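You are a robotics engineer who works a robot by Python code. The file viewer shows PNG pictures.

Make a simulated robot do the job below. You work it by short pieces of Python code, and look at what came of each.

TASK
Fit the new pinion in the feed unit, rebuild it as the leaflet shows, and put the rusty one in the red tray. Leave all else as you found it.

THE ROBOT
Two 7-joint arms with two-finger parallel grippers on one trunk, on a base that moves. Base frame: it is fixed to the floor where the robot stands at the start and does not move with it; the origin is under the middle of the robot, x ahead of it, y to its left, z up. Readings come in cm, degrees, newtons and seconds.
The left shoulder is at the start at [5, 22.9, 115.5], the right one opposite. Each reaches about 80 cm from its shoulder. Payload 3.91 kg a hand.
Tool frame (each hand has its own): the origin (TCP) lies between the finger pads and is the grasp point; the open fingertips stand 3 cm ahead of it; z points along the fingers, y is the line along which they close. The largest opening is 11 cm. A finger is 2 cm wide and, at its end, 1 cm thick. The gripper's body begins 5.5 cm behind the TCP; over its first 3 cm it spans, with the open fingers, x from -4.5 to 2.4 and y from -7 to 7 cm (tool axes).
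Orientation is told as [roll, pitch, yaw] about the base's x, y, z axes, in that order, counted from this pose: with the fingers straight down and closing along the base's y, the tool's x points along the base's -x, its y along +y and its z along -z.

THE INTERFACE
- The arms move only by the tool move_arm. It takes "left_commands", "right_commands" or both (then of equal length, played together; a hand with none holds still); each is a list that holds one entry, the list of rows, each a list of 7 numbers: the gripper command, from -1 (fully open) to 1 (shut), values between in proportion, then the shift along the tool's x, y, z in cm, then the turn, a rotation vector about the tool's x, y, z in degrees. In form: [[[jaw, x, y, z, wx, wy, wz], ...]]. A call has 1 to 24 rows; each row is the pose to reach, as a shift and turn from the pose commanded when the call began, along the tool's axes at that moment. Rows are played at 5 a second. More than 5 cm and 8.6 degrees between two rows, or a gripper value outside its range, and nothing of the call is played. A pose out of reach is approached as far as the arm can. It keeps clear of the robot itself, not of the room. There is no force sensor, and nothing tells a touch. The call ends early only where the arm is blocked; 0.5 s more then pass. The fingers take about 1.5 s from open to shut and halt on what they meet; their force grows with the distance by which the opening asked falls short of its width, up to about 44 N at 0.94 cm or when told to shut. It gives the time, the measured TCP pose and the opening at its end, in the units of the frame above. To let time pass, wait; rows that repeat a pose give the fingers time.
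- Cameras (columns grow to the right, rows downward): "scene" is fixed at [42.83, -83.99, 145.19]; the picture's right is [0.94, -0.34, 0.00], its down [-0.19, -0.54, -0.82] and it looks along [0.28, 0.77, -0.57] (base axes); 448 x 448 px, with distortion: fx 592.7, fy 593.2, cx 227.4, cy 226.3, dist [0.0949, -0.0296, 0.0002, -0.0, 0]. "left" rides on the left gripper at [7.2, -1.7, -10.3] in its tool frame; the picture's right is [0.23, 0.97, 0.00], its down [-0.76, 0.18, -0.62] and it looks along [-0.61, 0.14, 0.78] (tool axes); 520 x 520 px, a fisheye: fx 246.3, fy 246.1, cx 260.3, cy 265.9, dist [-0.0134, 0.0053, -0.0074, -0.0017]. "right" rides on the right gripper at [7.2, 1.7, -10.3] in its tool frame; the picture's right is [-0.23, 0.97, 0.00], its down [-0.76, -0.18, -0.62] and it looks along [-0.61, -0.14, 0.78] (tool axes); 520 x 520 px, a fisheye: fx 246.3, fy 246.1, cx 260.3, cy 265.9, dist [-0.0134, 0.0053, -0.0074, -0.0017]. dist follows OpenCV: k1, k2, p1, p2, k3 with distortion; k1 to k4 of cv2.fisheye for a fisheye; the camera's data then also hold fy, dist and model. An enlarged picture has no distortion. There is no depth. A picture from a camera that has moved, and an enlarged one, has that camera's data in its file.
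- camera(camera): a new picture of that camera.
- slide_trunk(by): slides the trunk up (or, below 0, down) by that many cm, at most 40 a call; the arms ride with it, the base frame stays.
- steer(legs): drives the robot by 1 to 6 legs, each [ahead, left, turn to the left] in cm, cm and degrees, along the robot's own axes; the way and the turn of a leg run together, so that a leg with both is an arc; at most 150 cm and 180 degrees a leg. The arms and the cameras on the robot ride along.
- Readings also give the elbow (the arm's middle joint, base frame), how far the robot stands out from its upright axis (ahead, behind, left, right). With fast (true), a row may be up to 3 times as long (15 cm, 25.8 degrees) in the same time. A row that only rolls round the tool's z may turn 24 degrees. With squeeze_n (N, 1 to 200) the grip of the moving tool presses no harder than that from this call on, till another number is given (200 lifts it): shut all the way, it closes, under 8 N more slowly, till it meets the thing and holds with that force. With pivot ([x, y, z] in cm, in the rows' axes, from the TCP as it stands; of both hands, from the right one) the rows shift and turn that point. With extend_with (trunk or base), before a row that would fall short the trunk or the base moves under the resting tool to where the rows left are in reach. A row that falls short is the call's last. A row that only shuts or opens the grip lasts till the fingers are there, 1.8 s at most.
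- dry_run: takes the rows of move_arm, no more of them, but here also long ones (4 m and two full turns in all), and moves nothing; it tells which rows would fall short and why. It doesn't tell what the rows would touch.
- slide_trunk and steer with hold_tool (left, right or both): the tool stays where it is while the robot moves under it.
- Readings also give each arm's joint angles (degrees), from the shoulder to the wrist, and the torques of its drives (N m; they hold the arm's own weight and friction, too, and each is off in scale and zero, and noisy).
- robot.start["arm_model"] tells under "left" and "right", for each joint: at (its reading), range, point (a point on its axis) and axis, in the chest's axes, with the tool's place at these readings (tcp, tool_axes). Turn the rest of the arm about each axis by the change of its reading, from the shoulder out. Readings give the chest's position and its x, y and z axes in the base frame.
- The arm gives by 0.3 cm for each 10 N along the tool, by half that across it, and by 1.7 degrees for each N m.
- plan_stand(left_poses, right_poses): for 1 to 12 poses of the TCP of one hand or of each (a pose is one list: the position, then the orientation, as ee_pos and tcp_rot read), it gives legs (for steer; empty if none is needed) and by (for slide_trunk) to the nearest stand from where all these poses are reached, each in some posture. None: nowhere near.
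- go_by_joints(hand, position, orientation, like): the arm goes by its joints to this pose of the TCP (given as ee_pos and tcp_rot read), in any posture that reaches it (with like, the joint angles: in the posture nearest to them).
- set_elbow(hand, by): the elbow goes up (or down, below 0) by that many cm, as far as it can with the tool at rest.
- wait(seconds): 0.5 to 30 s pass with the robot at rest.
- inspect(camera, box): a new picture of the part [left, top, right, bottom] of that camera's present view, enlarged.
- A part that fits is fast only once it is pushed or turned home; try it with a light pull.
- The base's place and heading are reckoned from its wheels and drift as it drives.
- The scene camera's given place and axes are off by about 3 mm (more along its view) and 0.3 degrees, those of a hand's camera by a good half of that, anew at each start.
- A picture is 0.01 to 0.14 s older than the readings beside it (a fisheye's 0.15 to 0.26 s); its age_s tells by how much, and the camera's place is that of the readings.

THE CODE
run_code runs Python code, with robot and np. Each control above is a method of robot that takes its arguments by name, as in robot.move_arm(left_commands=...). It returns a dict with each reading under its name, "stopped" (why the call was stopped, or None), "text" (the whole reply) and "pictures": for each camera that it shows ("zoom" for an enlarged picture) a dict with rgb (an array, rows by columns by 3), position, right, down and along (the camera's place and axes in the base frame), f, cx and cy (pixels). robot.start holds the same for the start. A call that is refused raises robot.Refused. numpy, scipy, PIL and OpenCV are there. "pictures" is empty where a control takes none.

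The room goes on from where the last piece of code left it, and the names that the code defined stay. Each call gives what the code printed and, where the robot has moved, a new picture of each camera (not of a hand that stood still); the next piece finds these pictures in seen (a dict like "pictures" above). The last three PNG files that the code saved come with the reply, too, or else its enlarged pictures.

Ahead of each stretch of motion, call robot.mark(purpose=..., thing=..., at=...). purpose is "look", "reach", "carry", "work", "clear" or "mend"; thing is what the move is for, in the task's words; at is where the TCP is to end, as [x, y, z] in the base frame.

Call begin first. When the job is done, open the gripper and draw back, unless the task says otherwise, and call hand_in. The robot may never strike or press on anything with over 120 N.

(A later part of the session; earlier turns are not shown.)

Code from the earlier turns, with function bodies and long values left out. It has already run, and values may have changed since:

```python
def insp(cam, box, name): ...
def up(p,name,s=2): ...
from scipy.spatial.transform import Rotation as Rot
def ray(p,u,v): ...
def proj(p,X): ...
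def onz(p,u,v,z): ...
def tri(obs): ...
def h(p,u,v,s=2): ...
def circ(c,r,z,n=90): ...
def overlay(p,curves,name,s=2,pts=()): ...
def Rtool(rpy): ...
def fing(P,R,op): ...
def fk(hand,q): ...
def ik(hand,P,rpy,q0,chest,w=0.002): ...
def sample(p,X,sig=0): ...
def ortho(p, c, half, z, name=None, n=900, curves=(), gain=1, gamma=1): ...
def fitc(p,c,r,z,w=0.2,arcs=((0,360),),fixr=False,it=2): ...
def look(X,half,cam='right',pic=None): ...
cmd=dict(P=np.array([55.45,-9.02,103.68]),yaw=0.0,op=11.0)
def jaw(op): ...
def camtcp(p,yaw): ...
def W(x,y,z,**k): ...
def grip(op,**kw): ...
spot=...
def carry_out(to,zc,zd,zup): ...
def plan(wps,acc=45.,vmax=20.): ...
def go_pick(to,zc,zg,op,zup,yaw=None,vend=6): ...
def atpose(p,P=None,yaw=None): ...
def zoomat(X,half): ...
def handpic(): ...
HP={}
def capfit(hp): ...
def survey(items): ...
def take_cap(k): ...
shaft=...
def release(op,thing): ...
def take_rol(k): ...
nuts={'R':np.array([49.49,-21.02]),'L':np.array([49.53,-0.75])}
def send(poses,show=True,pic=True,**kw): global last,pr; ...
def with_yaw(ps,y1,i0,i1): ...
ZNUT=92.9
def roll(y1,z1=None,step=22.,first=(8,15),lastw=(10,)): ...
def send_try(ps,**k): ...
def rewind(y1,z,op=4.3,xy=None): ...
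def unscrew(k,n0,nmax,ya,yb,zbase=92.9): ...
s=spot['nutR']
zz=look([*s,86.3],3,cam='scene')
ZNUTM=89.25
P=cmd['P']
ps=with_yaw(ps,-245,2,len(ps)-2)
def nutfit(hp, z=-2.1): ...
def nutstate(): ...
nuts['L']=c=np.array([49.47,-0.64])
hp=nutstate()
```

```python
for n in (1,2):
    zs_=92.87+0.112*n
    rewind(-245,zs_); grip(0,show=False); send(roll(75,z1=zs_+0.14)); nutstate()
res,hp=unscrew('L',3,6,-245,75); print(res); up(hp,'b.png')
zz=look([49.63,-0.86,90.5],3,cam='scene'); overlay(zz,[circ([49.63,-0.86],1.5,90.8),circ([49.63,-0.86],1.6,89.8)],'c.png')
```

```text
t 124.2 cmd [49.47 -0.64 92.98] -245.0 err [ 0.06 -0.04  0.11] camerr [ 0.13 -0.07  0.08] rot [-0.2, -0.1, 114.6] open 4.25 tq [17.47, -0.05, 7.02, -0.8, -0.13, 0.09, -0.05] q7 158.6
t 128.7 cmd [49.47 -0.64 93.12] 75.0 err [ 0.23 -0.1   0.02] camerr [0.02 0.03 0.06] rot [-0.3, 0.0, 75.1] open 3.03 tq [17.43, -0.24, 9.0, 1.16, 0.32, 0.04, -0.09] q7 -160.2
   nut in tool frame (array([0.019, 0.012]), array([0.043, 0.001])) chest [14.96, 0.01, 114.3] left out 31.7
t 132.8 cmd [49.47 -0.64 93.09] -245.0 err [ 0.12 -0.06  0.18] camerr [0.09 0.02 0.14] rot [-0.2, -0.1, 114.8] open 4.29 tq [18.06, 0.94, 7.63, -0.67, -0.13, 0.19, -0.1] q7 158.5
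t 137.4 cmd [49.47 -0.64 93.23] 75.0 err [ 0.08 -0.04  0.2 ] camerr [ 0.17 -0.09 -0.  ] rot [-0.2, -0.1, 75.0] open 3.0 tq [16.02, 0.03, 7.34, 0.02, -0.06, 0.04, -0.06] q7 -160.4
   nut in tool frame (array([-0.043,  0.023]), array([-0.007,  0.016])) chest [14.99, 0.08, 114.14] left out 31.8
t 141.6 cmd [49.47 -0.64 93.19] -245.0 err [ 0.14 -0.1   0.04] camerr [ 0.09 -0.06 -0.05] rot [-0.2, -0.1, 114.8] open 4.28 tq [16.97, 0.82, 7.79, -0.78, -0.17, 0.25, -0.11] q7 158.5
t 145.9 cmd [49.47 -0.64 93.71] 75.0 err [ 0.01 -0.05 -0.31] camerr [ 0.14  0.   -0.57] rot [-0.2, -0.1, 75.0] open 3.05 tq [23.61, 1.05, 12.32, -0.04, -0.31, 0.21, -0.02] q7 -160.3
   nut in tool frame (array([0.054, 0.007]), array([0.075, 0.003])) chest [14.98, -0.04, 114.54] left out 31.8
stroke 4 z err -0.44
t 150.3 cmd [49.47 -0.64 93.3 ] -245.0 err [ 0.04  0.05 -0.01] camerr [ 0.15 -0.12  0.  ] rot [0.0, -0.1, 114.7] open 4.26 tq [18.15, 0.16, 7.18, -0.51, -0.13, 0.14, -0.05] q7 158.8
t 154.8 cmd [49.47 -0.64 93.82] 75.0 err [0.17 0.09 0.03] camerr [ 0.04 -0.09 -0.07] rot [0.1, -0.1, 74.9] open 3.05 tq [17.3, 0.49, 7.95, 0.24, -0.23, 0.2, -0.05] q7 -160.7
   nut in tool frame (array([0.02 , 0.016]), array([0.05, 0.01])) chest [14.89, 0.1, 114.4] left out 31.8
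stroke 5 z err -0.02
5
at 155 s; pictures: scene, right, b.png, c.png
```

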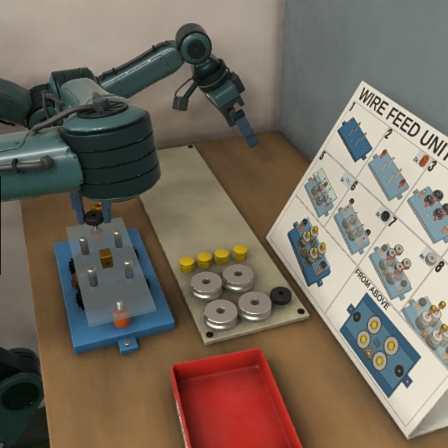

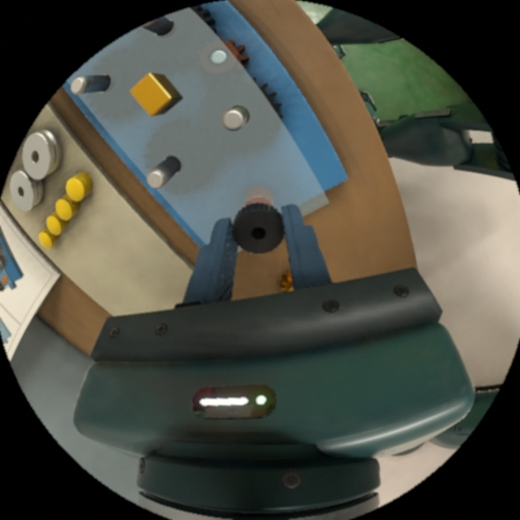

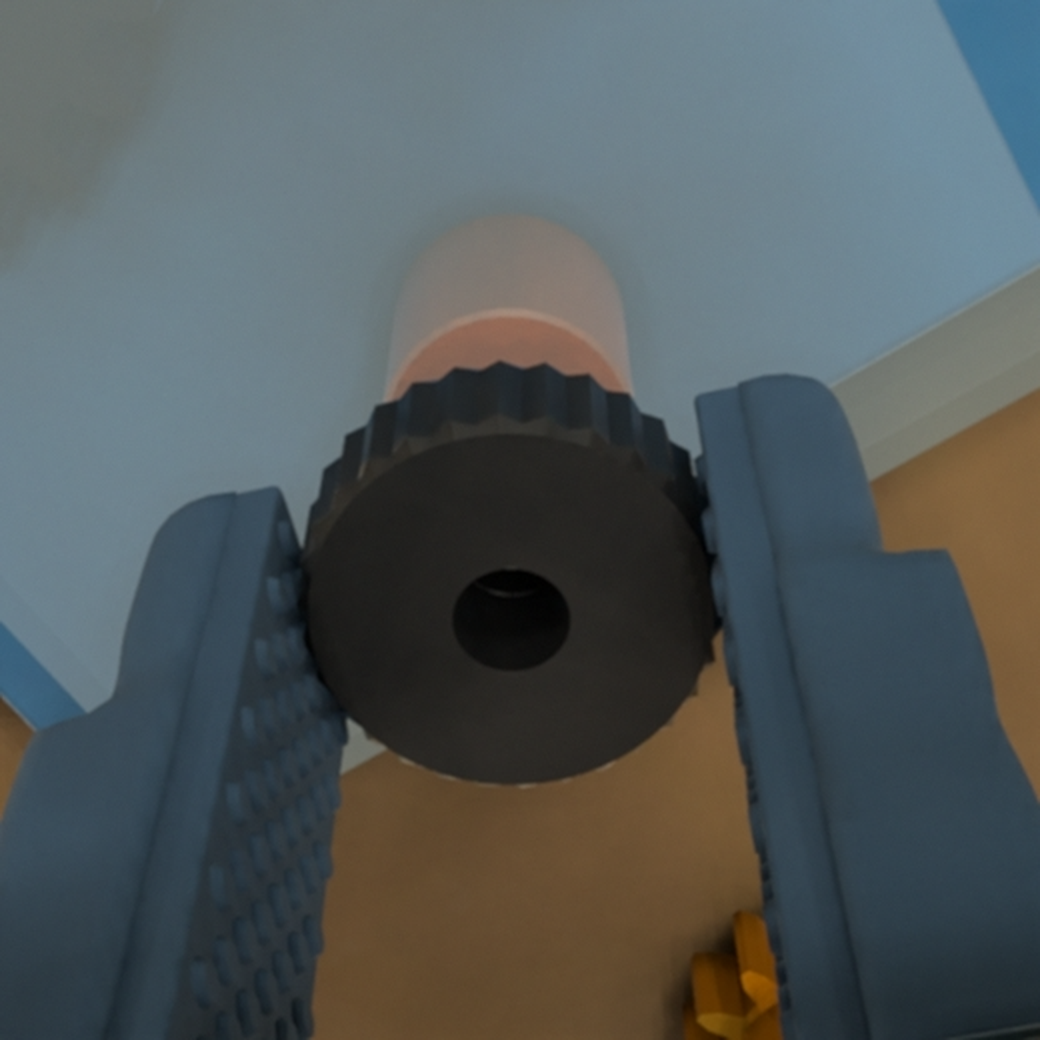

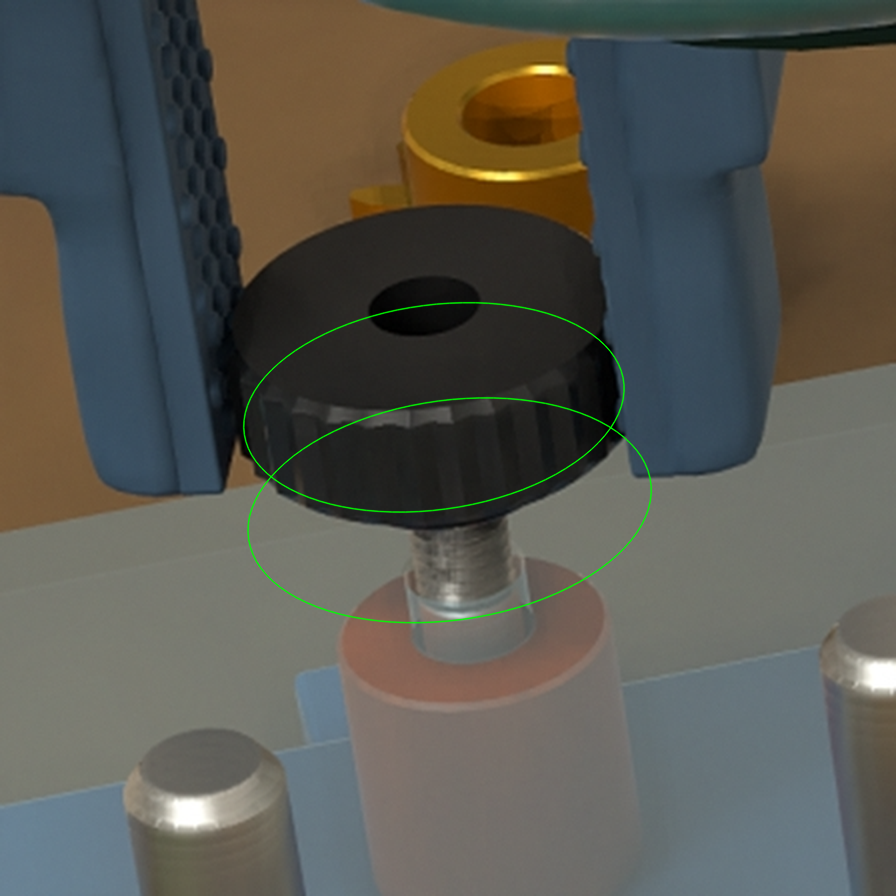

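```python
HP['nutLfree']=hp
s=spot['nutL']; P=cmd['P']
robot.mark(purpose="carry",thing="black thumb nut (left) to the mat",at=[*s,89.22])
send(plan([W(P[0],P[1],97.0,r=(1.6,3),v=7),W(*s,96.5,r=(6,3),yaw=0),W(*s,90.0,v=12),W(*s,89.22,v=3)]))
nutstate()
release(4.3,"black thumb nut on the mat"); HP['nutLmat']=nutstate()
C=np.array([49.52,-10.86]); ZPL=92.65
robot.mark(purpose="reach",thing="clear plate, by its brass block",at=[*C,ZPL])
send(go_pick(C,97.2,ZPL,3.8,92.3))
def rect(c,a,b,z,yaw=0):
    R=Rot.from_euler('z',yaw,degrees=True).as_matrix()
    return np.array([[a,b,0],[a,-b,0],[-a,-b,0],[-a,b,0],[a,b,0]])@R.T+np.r_[c[0],c[1],z]
q=zoomat([*C,90.5],3); overlay(q,[rect(C,0.8,1.1,91.3),rect(C,0.8,1.1,89.15)],'a.png')
```

```text
t 158.4 cmd [ 72.6  -17.7   89.22] 0.0 err [-0.01 -0.04  0.05] camerr [ 0.07 -0.08 -0.03] rot [-0.2, -0.2, 0.3] open 3.05 tq [23.46, -1.01, 7.6, -0.41, -0.05, 0.21, -0.07] q7 -141.2
   nut in tool frame (array([0.017, 0.015]), array([0.053, 0.014])) chest [14.99, 0.03, 114.65] left out 31.8
t 158.9 cmd [ 72.6  -17.7   89.22] 0.0 err [ 0.   -0.04  0.05] camerr [0.12 0.09 0.  ] rot [-0.2, -0.2, -0.3] open 4.24 tq [23.32, -0.82, 7.31, -0.05, -0.17, 0.15, -0.07] q7 -140.7
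   nut in tool frame (array([-0.001,  0.02 ]), array([0.032, 0.02 ])) chest [14.99, 0.03, 114.65] left out 31.8
t 162.1 cmd [ 49.52 -10.86  92.65] 0.0 err [-0.01 -0.1   0.08] camerr [0.13 0.06 0.12] rot [-0.2, 0.2, -0.2] open 3.89 tq [16.28, -0.32, 7.26, 0.45, -0.23, 0.13, 0.0] q7 -93.9
at 162 s; pictures: scene, right, a.png
```

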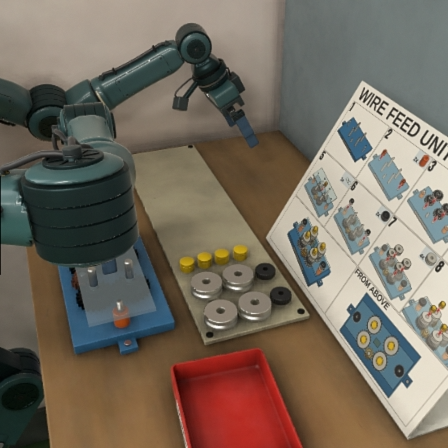

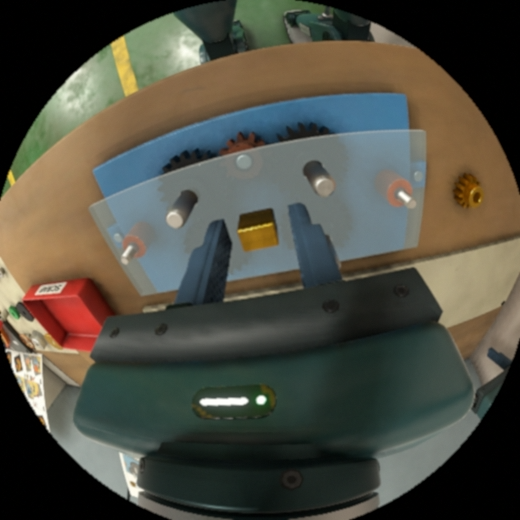

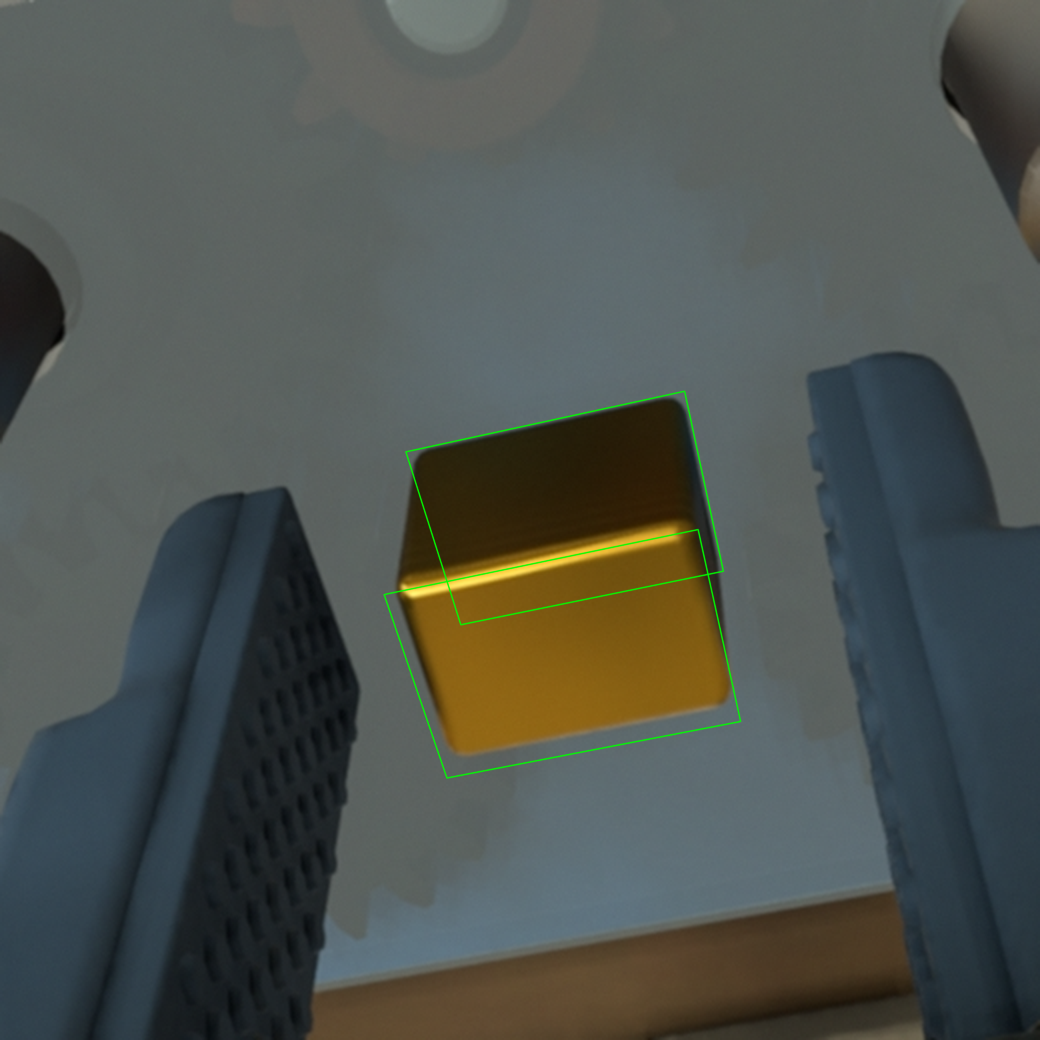

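```python
def wide(): return atpose(robot.inspect(camera='right',box=[130,110,400,300])['pictures']['zoom'])
REF={}
def pinviews(tag,zs=91.0):
    out={}
    for k,c in list(shaft.items())+list(nuts.items()):
        out[k]=zoomat([*c,zs if k in 'ABCD' else zs-1],2.2)
    REF[tag]=out; return out
pinviews('seated',90.5)
robot.mark(purpose="carry",thing="clear plate off its pins",at=[*C,97.3])
grip(0); HP['pl0']=handpic(); pinviews('gripped',90.5)
send(plan([W(*C,97.3,v=5)]))
HP['pl1']=handpic()
q=wide(); up(q,'a.png'); REF['hoverwide']=q
pinviews('hover',92.5)
zz=insp('scene',[45,170,185,365],'b.png'); up(zz,'b.png')
```

```text
t 162.9 cmd [ 49.52 -10.86  92.65] 0.0 err [-0.02 -0.1   0.08] camerr [0.12 0.06 0.12] rot [-0.2, 0.2, -0.2] open 2.13 tq [16.63, -1.04, 7.58, 0.39, -0.17, 0.11, -0.06] q7 -93.9
t 164.6 cmd [ 49.52 -10.86  97.3 ] 0.0 err [ 0.07  0.02 -0.05] camerr [ 0.1  -0.04 -0.01] rot [-0.2, 0.2, -0.2] open 2.13 tq [17.09, -0.58, 7.79, -0.85, -0.2, 0.15, -0.05] q7 -95.1
at 165 s; pictures: scene, right, a.png, b.png
```

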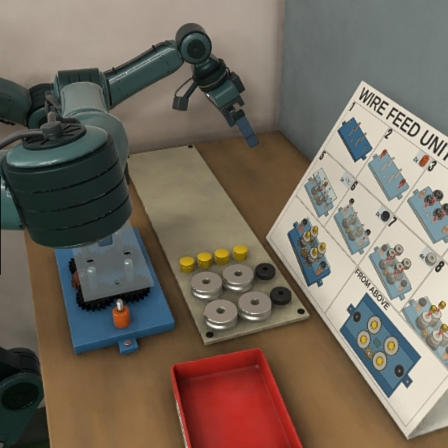

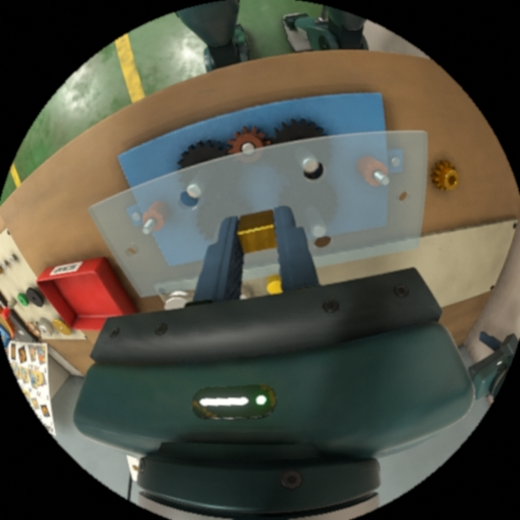

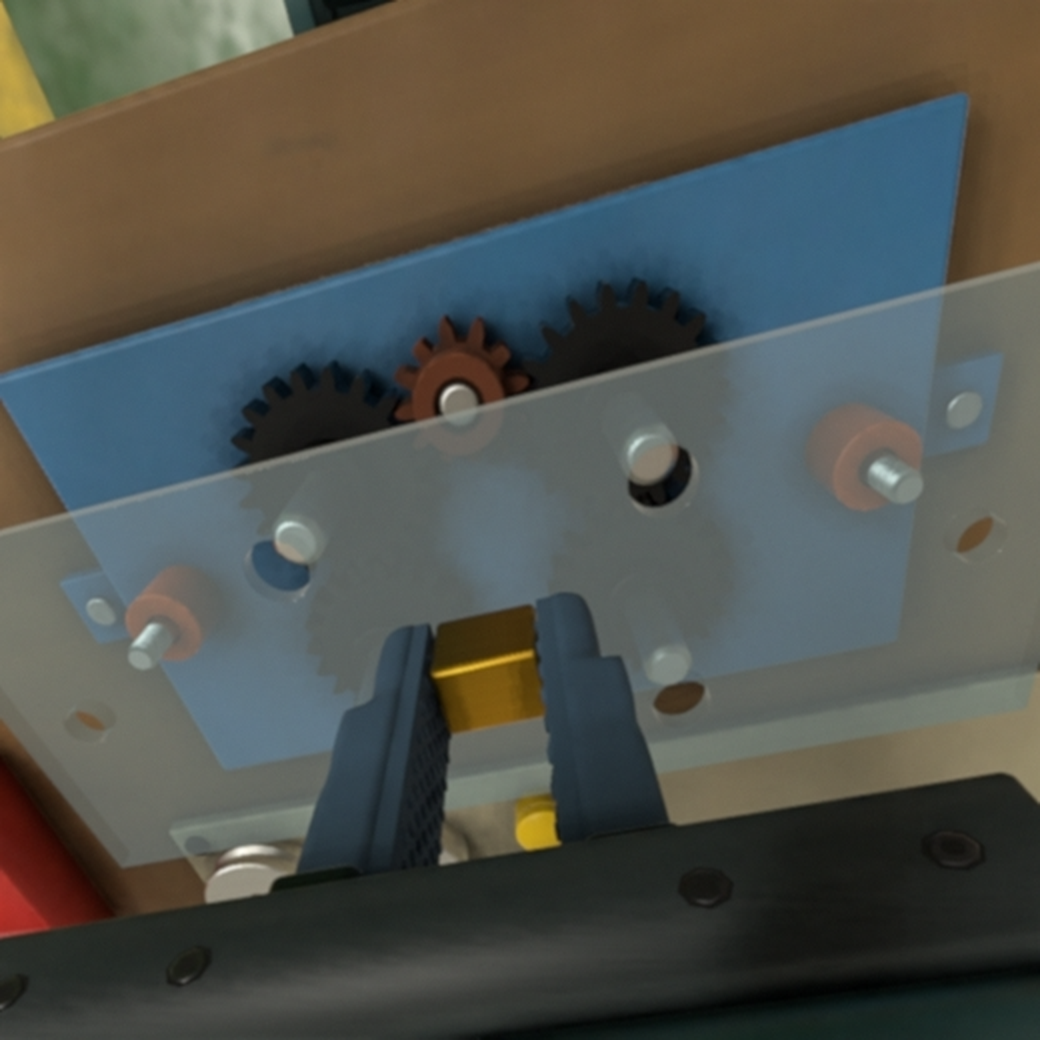

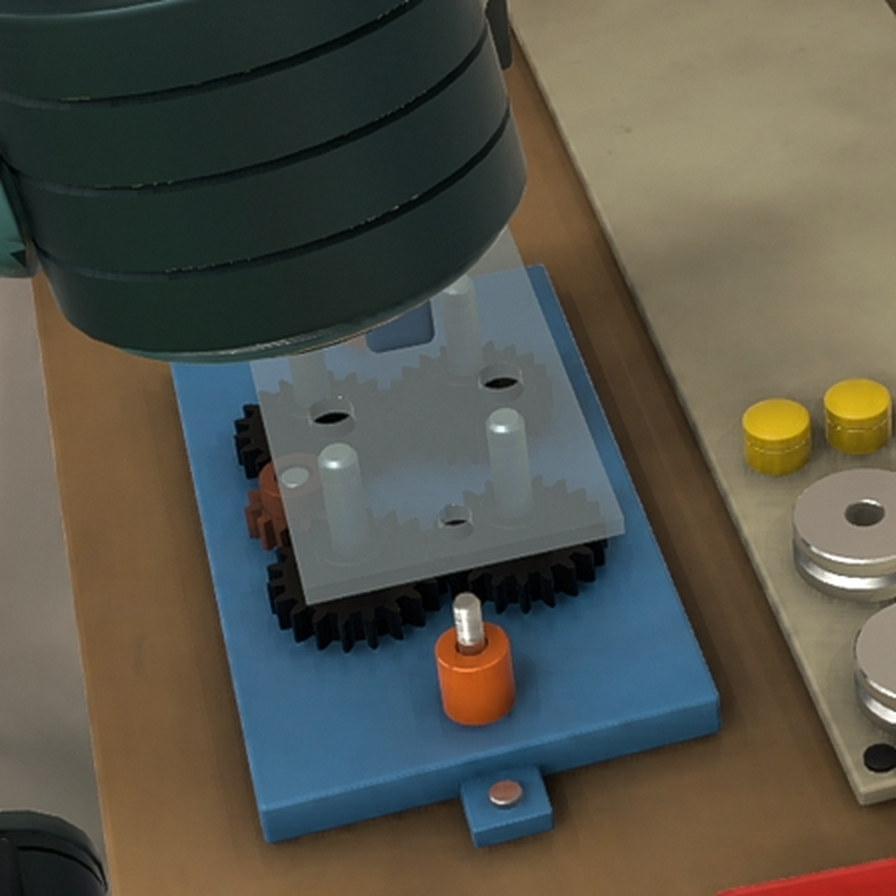

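```python
q=zoomat([45.7,-10.86,87.8],2.6); REF['pin_hover']=q
print(fitc(q,[45.7,-10.86],1.13,88.3,w=0.25,it=3,arcs=((100,260),)),fitc(q,[45.7,-10.86],0.45,88.2,w=0.25,it=3))
ortho(q,[45.7,-10.86],2.6,87.4,'c.png',gamma=0.7)
s=spot['plate']; ZPLM=89.75; P=cmd['P']
robot.mark(purpose="carry",thing="clear plate to the mat",at=[*s,ZPLM])
send(plan([W(*s,97.3,r=(6,4),v=16),W(*s,ZPLM+0.8,v=10),W(*s,ZPLM,v=3)]))
HP['pl2']=handpic(); q=wide(); up(q,'a.png'); REF['matwide']=q
q=zoomat([51.6,9.6,86.5],3); up(q,'b.png')
```

```text
(array([ 45.859, -10.835]), 1.151, 0.005) (array([ 45.866, -10.84 ]), 0.456, 0.003)
t 167.4 cmd [65.3   2.7  89.75] 0.0 err [0.22 0.1  0.18] camerr [0.22 0.25 0.09] rot [-0.2, 0.2, -0.2] open 2.13 tq [23.29, -0.75, 8.24, -0.19, -0.22, 0.16, -0.04] q7 -115.5
at 167 s; pictures: scene, right, c.png, a.png, b.png
```

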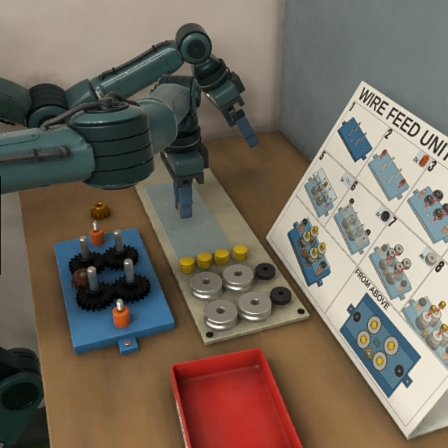

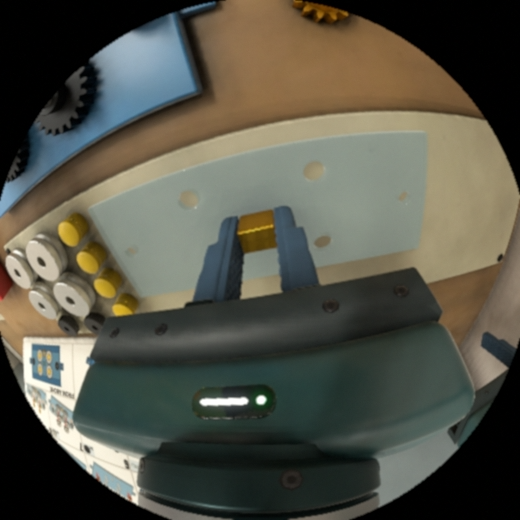

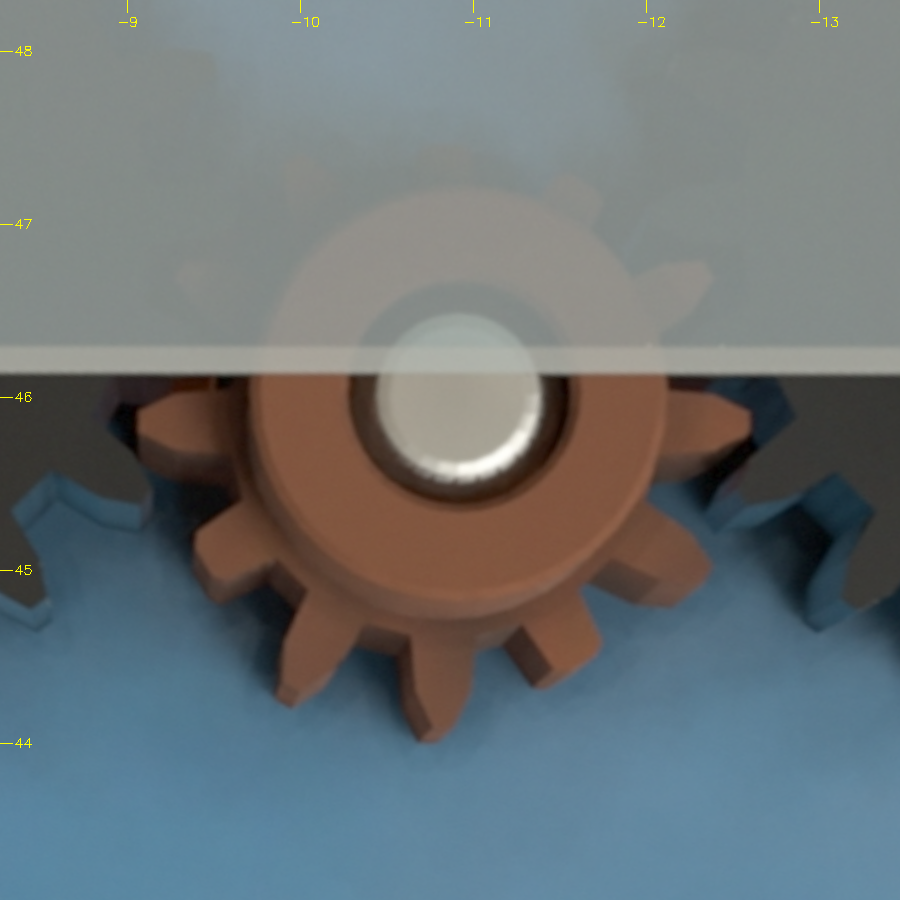

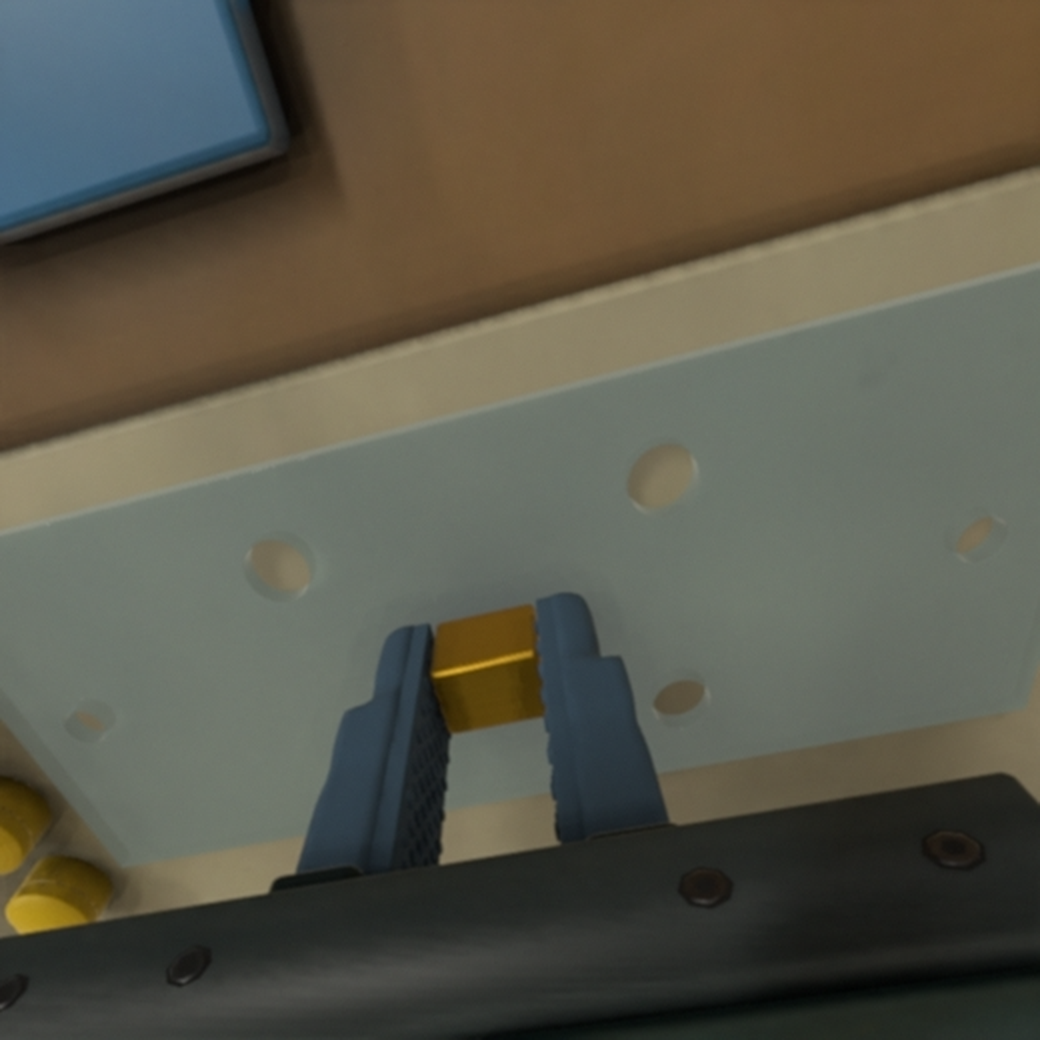

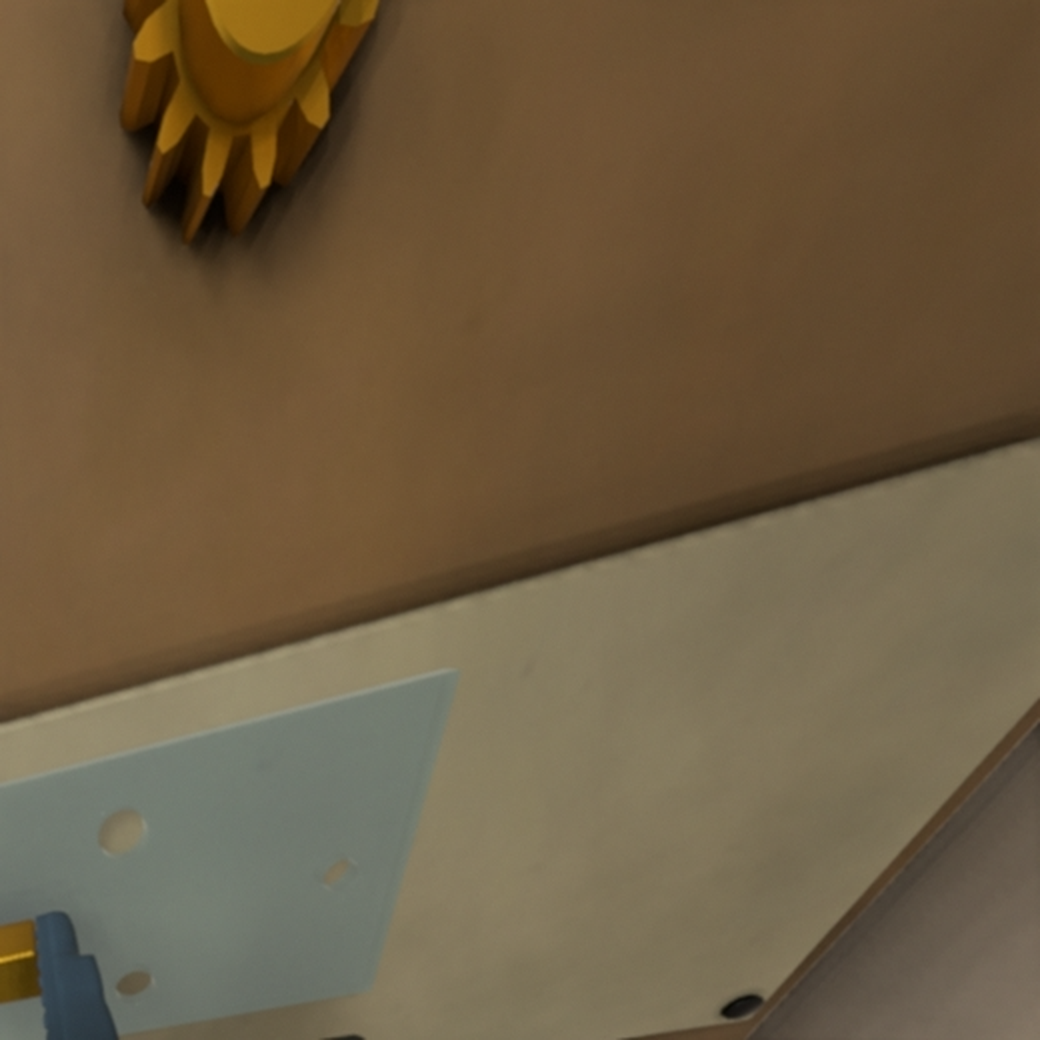

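```python
zz=insp('scene',[55,215,165,335],'b.png'); up(zz,'b.png')
release(3.8,"clear plate on the mat"); HP['pl3']=handpic()
PIN=np.array([45.76,-10.85]); ZPIN=90.72
robot.mark(purpose="reach",thing="rusty pinion",at=[*PIN,ZPIN])
P=cmd['P']
send(plan([W(P[0],P[1],97.0,r=(4.3,5),v=15),W(*PIN,97.0,r=(3,1.2),op=3.4,yaw=60),W(*PIN,ZPIN,v=6)]))
hp=handpic(); HP['old0']=hp
print(fitc(hp,[0,0],1.13,88.3-ZPIN,w=0.25,it=3),fitc(hp,[0,0],0.45,88.2-ZPIN,w=0.25,it=3)); overlay(hp,[circ([0,0],1.13,88.3-ZPIN)],'a.png')
zz=look([*PIN,88.5],4,cam='scene'); up(zz,'c.png')
```

```text
t 168.0 cmd [65.3   2.7  89.75] 0.0 err [-0.03  0.14  0.07] camerr [0.18 0.25 0.12] rot [-0.2, 0.2, -0.2] open 3.84 tq [22.56, 0.13, 7.54, -0.09, -0.12, 0.22, -0.05] q7 -115.3
t 171.6 cmd [ 45.76 -10.85  90.72] 60.0 err [ 0.15 -0.01  0.12] camerr [ 0.01 -0.11  0.06] rot [-0.2, 0.0, 60.1] open 3.41 tq [15.17, -0.95, 6.92, 0.79, -0.2, 0.11, -0.06] q7 -146.7
(array([-0.176,  0.078]), 1.114, 0.01) (array([-0.151,  0.074]), 0.445, 0.003)
at 172 s; pictures: scene, right, b.png, a.png, c.png
```

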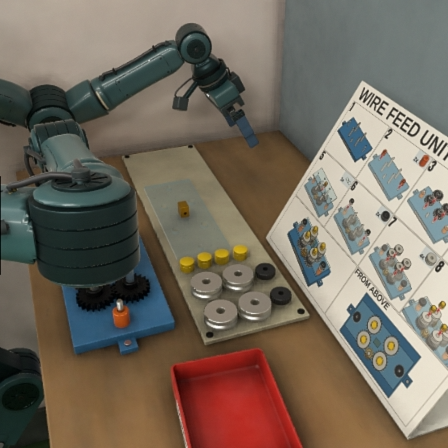

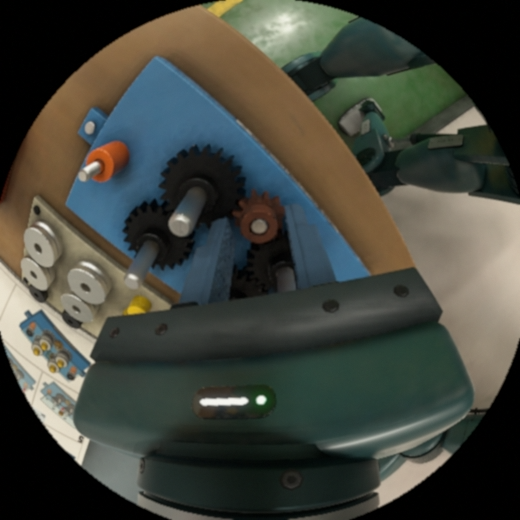

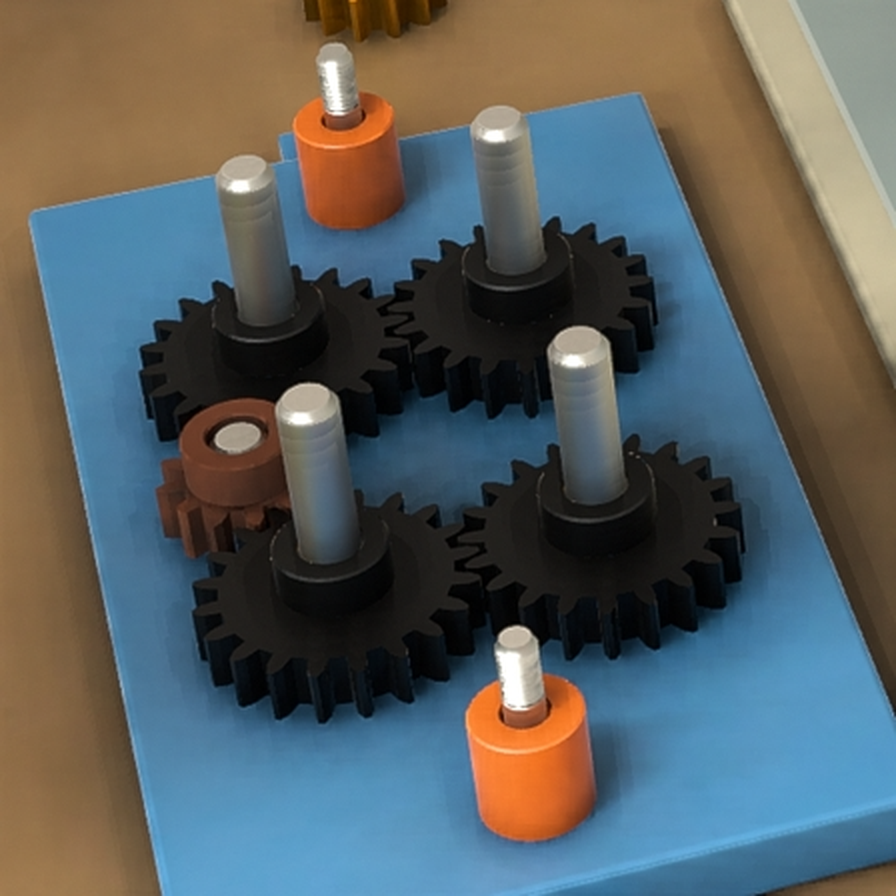

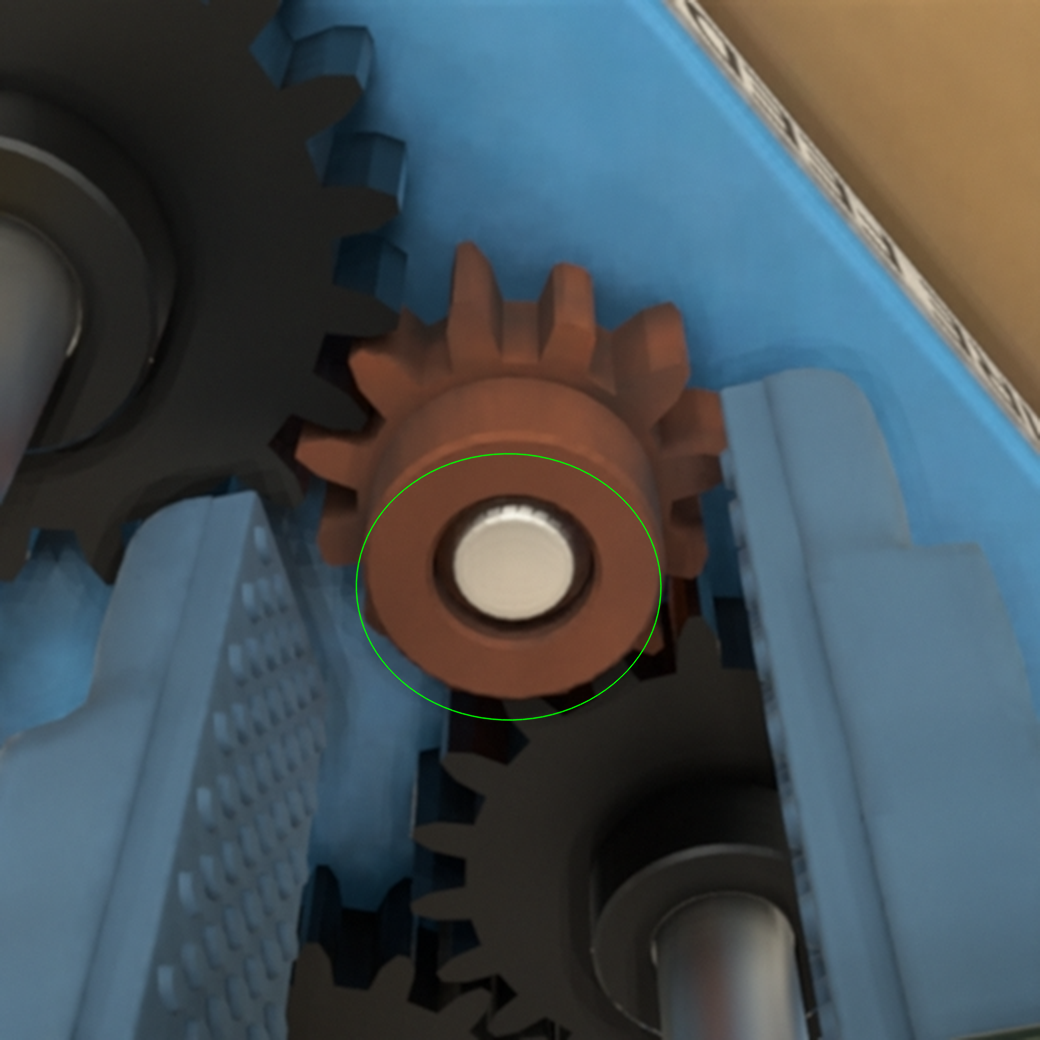

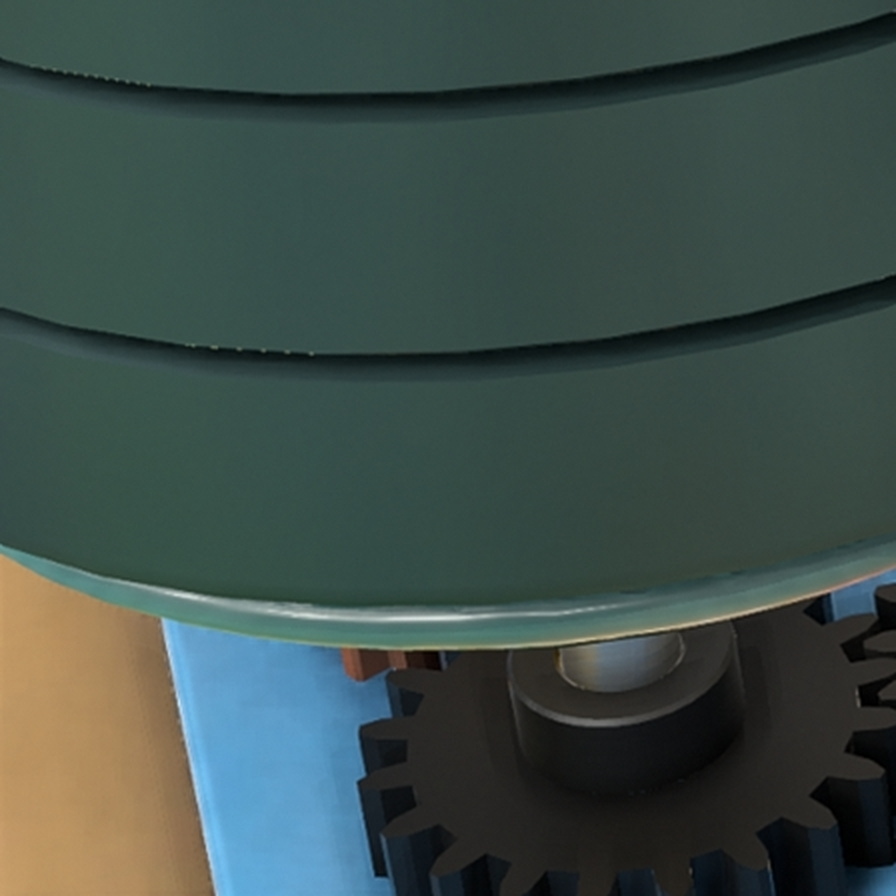

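```python
T=np.array([59.0,-41.0]); ZT=89.85
robot.mark(purpose="carry",thing="rusty pinion to the red tray",at=[*T,ZT])
grip(0); HP['old1']=hp=handpic(); print(fitc(hp,[0,0],1.13,88.3-ZPIN,w=0.25,it=3,arcs=((-50,50),(130,230))))
P=cmd['P']
send(plan([W(P[0],P[1],P[2]+2.3,v=5),W(P[0],P[1],98.4,r=(1.3,2.5),v=11),W(*T,98.0,r=(7,4),yaw=0),W(*T,ZT+0.8,v=12),W(*T,ZT,v=3)]))
HP['old2']=hp=handpic(); print(fitc(hp,[0,0],1.13,88.3-ZPIN,w=0.25,it=3,arcs=((-50,50),(130,230)))); up(hp,'a.png')
zz=look([*T,86],4,cam='scene'); up(zz,'c.png')
```

```text
t 172.3 cmd [ 45.76 -10.85  90.72] 60.0 err [-0.03  0.04  0.12] camerr [ 0.07 -0.03  0.13] rot [0.0, 0.1, 60.1] open 2.15 tq [16.14, 0.97, 6.84, 0.1, -0.57, 0.46, -0.06] q7 -146.7
(array([ 0.043, -0.014]), 1.11, 0.004)
t 176.6 cmd [ 59.   -41.    89.85] 0.0 err [ 0.19 -0.1  -0.02] camerr [0.03 0.01 0.01] rot [0.2, 0.1, 0.0] open 2.15 tq [14.62, -0.99, 8.31, 0.67, -0.29, 0.1, -0.01] q7 -155.3
(array([ 0.043, -0.007]), 1.113, 0.006)
at 177 s; pictures: scene, right, a.png, c.png
```

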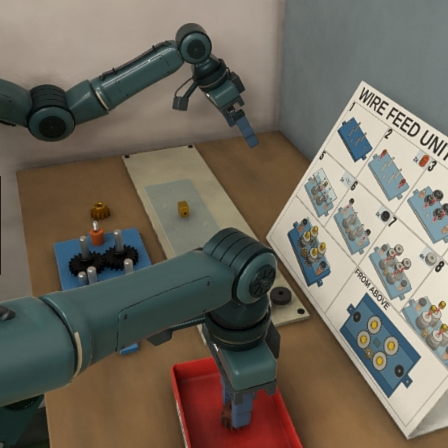

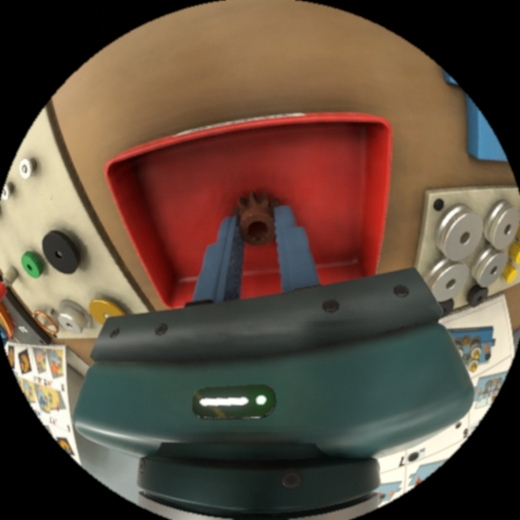

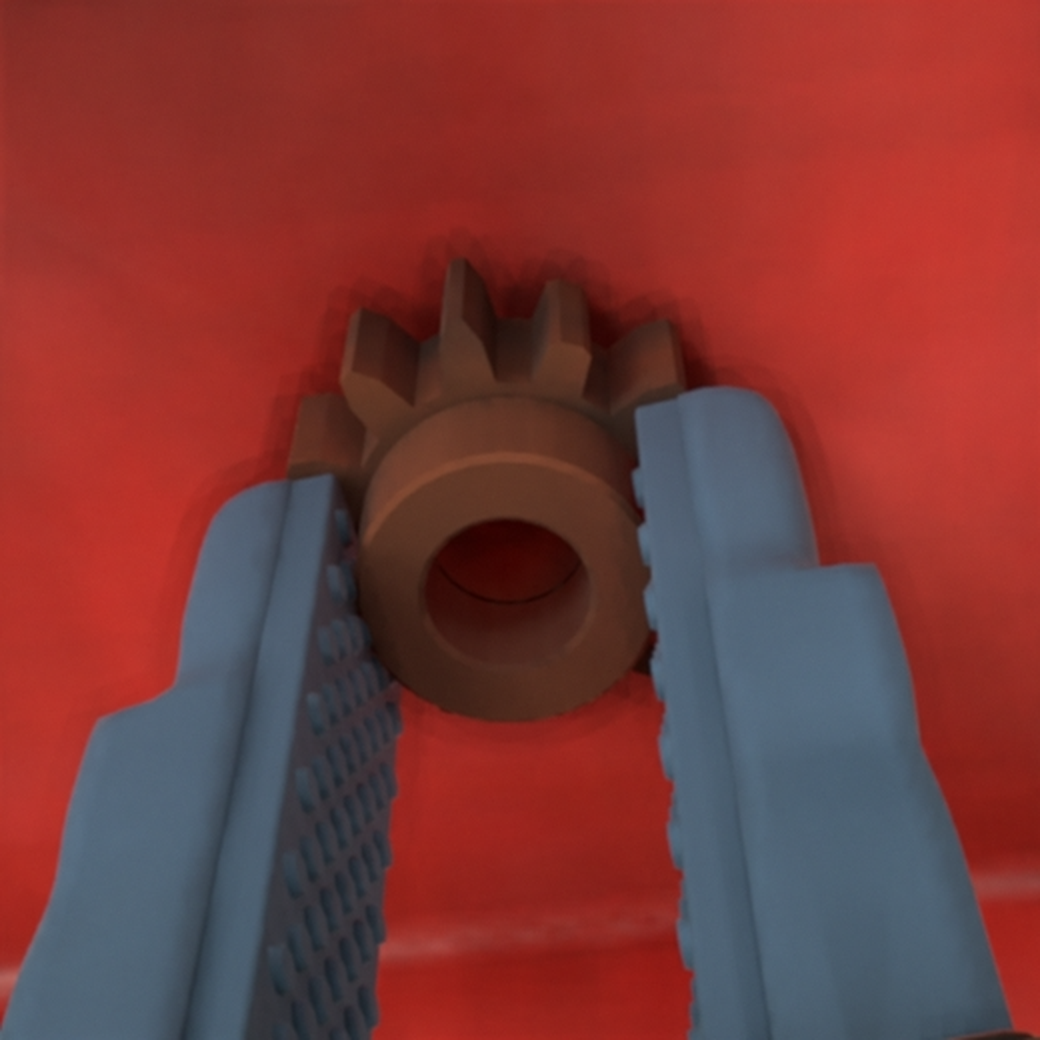

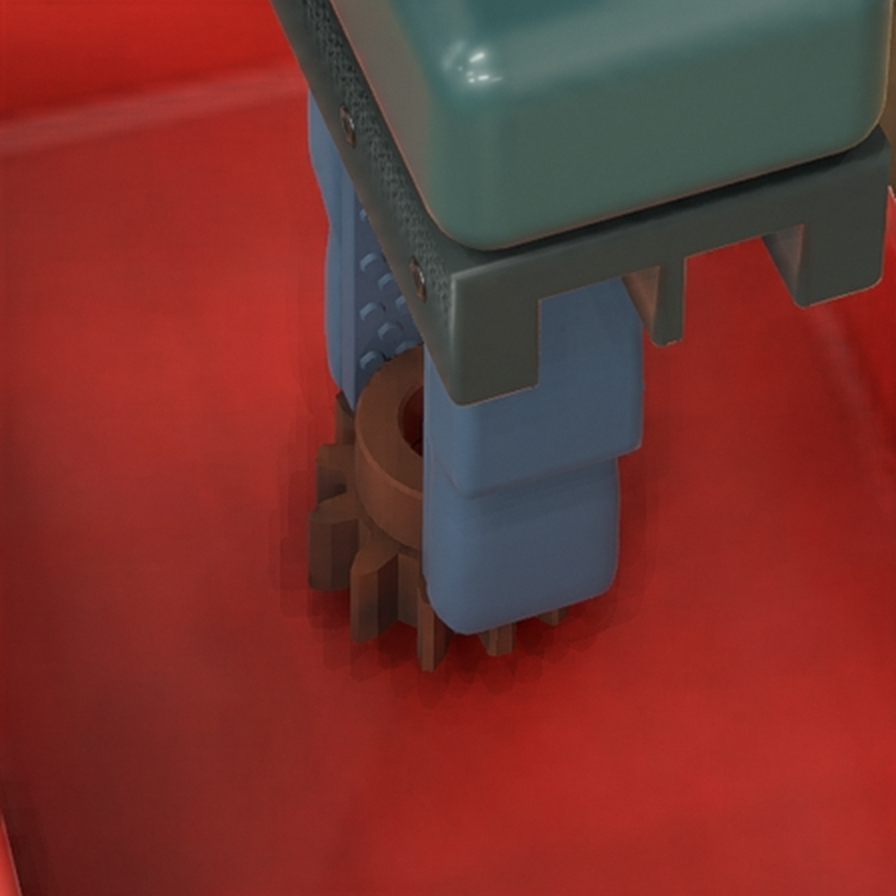

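```python
robot.mark(purpose="clear",thing="rusty pinion in the red tray",at=[*T,89.7])
send([(*T,89.7,0,0),(*T,89.7,0,3.8),(*T,89.7,0,3.8),(*T,89.7,0,3.8)])
hp=handpic(); print(fitc(hp,[0,0],1.13,88.3-ZPIN,w=0.25,it=3,arcs=((-50,50),(130,230))))
NEW=np.array([51.61,9.62]); ZNEW=89.35
robot.mark(purpose="reach",thing="new pinion",at=[*NEW,ZNEW])
P=cmd['P']
send(plan([W(P[0],P[1],97.0,r=(3.5,6),v=15),W(*NEW,97.0,r=(4,4),op=3.8,yaw=67,v=22),W(*NEW,ZNEW+1.5,v=12),W(*NEW,ZNEW,v=5)]))
hp=handpic(); HP['new0']=hp
print(fitc(hp,[0,0],1.13,86.95-ZNEW,w=0.3,it=3),fitc(hp,[0,0],0.63,86.95-ZNEW,w=0.25,it=3)); overlay(hp,[circ([0,0],1.13,86.95-ZNEW)],'a.png')
print(last['text'])
```

```text
t 177.6 cmd [ 59.  -41.   89.7] 0 err [0.05 0.09 0.21] camerr [ 0.07 -0.1   0.06] rot [0.2, 0.1, 0.0] open 3.79 tq [15.24, -1.43, 8.54, 0.47, -0.18, 0.18, -0.08] q7 -155.2
(array([-0.116,  0.014]), 1.132, 0.006)
t 182.0 cmd [51.61  9.62 89.35] 67.0 err [ 0.01 -0.08  0.01] camerr [ 0.08 -0.08  0.15] rot [0.0, 0.0, 67.0] open 3.79 tq [18.17, -0.15, 7.83, 0.0, -0.22, 0.09, -0.05] q7 -154.7
(array([0.073, 0.205]), 1.098, 0.004) (array([0.079, 0.213]), 0.596, 0.013)
clock: 182.0
left_ee_pos: [83.06, 22.02, 93.07]
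left_tcp_rot: [-3.6, -26.9, 1.5]
left_opening: 11.01
left_joint angles: [56.1, 7.0, -12.2, 60.9, 14.9, -88.1, 8.3]
left_joint torques: [16.73, 1.17, 0.19, 5.25, -0.13, 0.38, -0.03]
left_elbow: [46.67, 26.29, 98.69]
right_ee_pos: [51.62, 9.54, 89.36]
right_tcp_rot: [0.0, 0.0, 67.0]
right_opening: 3.79
right_joint angles: [91.6, -2.0, -102.6, 90.7, -88.5, 77.3, -154.7]
right_joint torques: [18.17, -0.15, 7.83, 0.0, -0.22, 0.09, -0.05]
right_elbow: [50.7, -19.7, 115.27]
right joints allow a turn about the tool's z of: [330.0, -10.0]
trunk travel left (down, up): [-36.4, 13.9]
robot x, y, heading: [14.83, 0.01, -0.0]
stands out: [70.3, 29.5, 31.8, 29.5]
chest position: [14.84, 0.08, 114.54]
chest axes: [[1.0, -0.0004, 0.0], [0.0004, 1.0, 0.0], [0.0, 0.0, 1.0]]
at 182 s; pictures: scene, right, a.png
```

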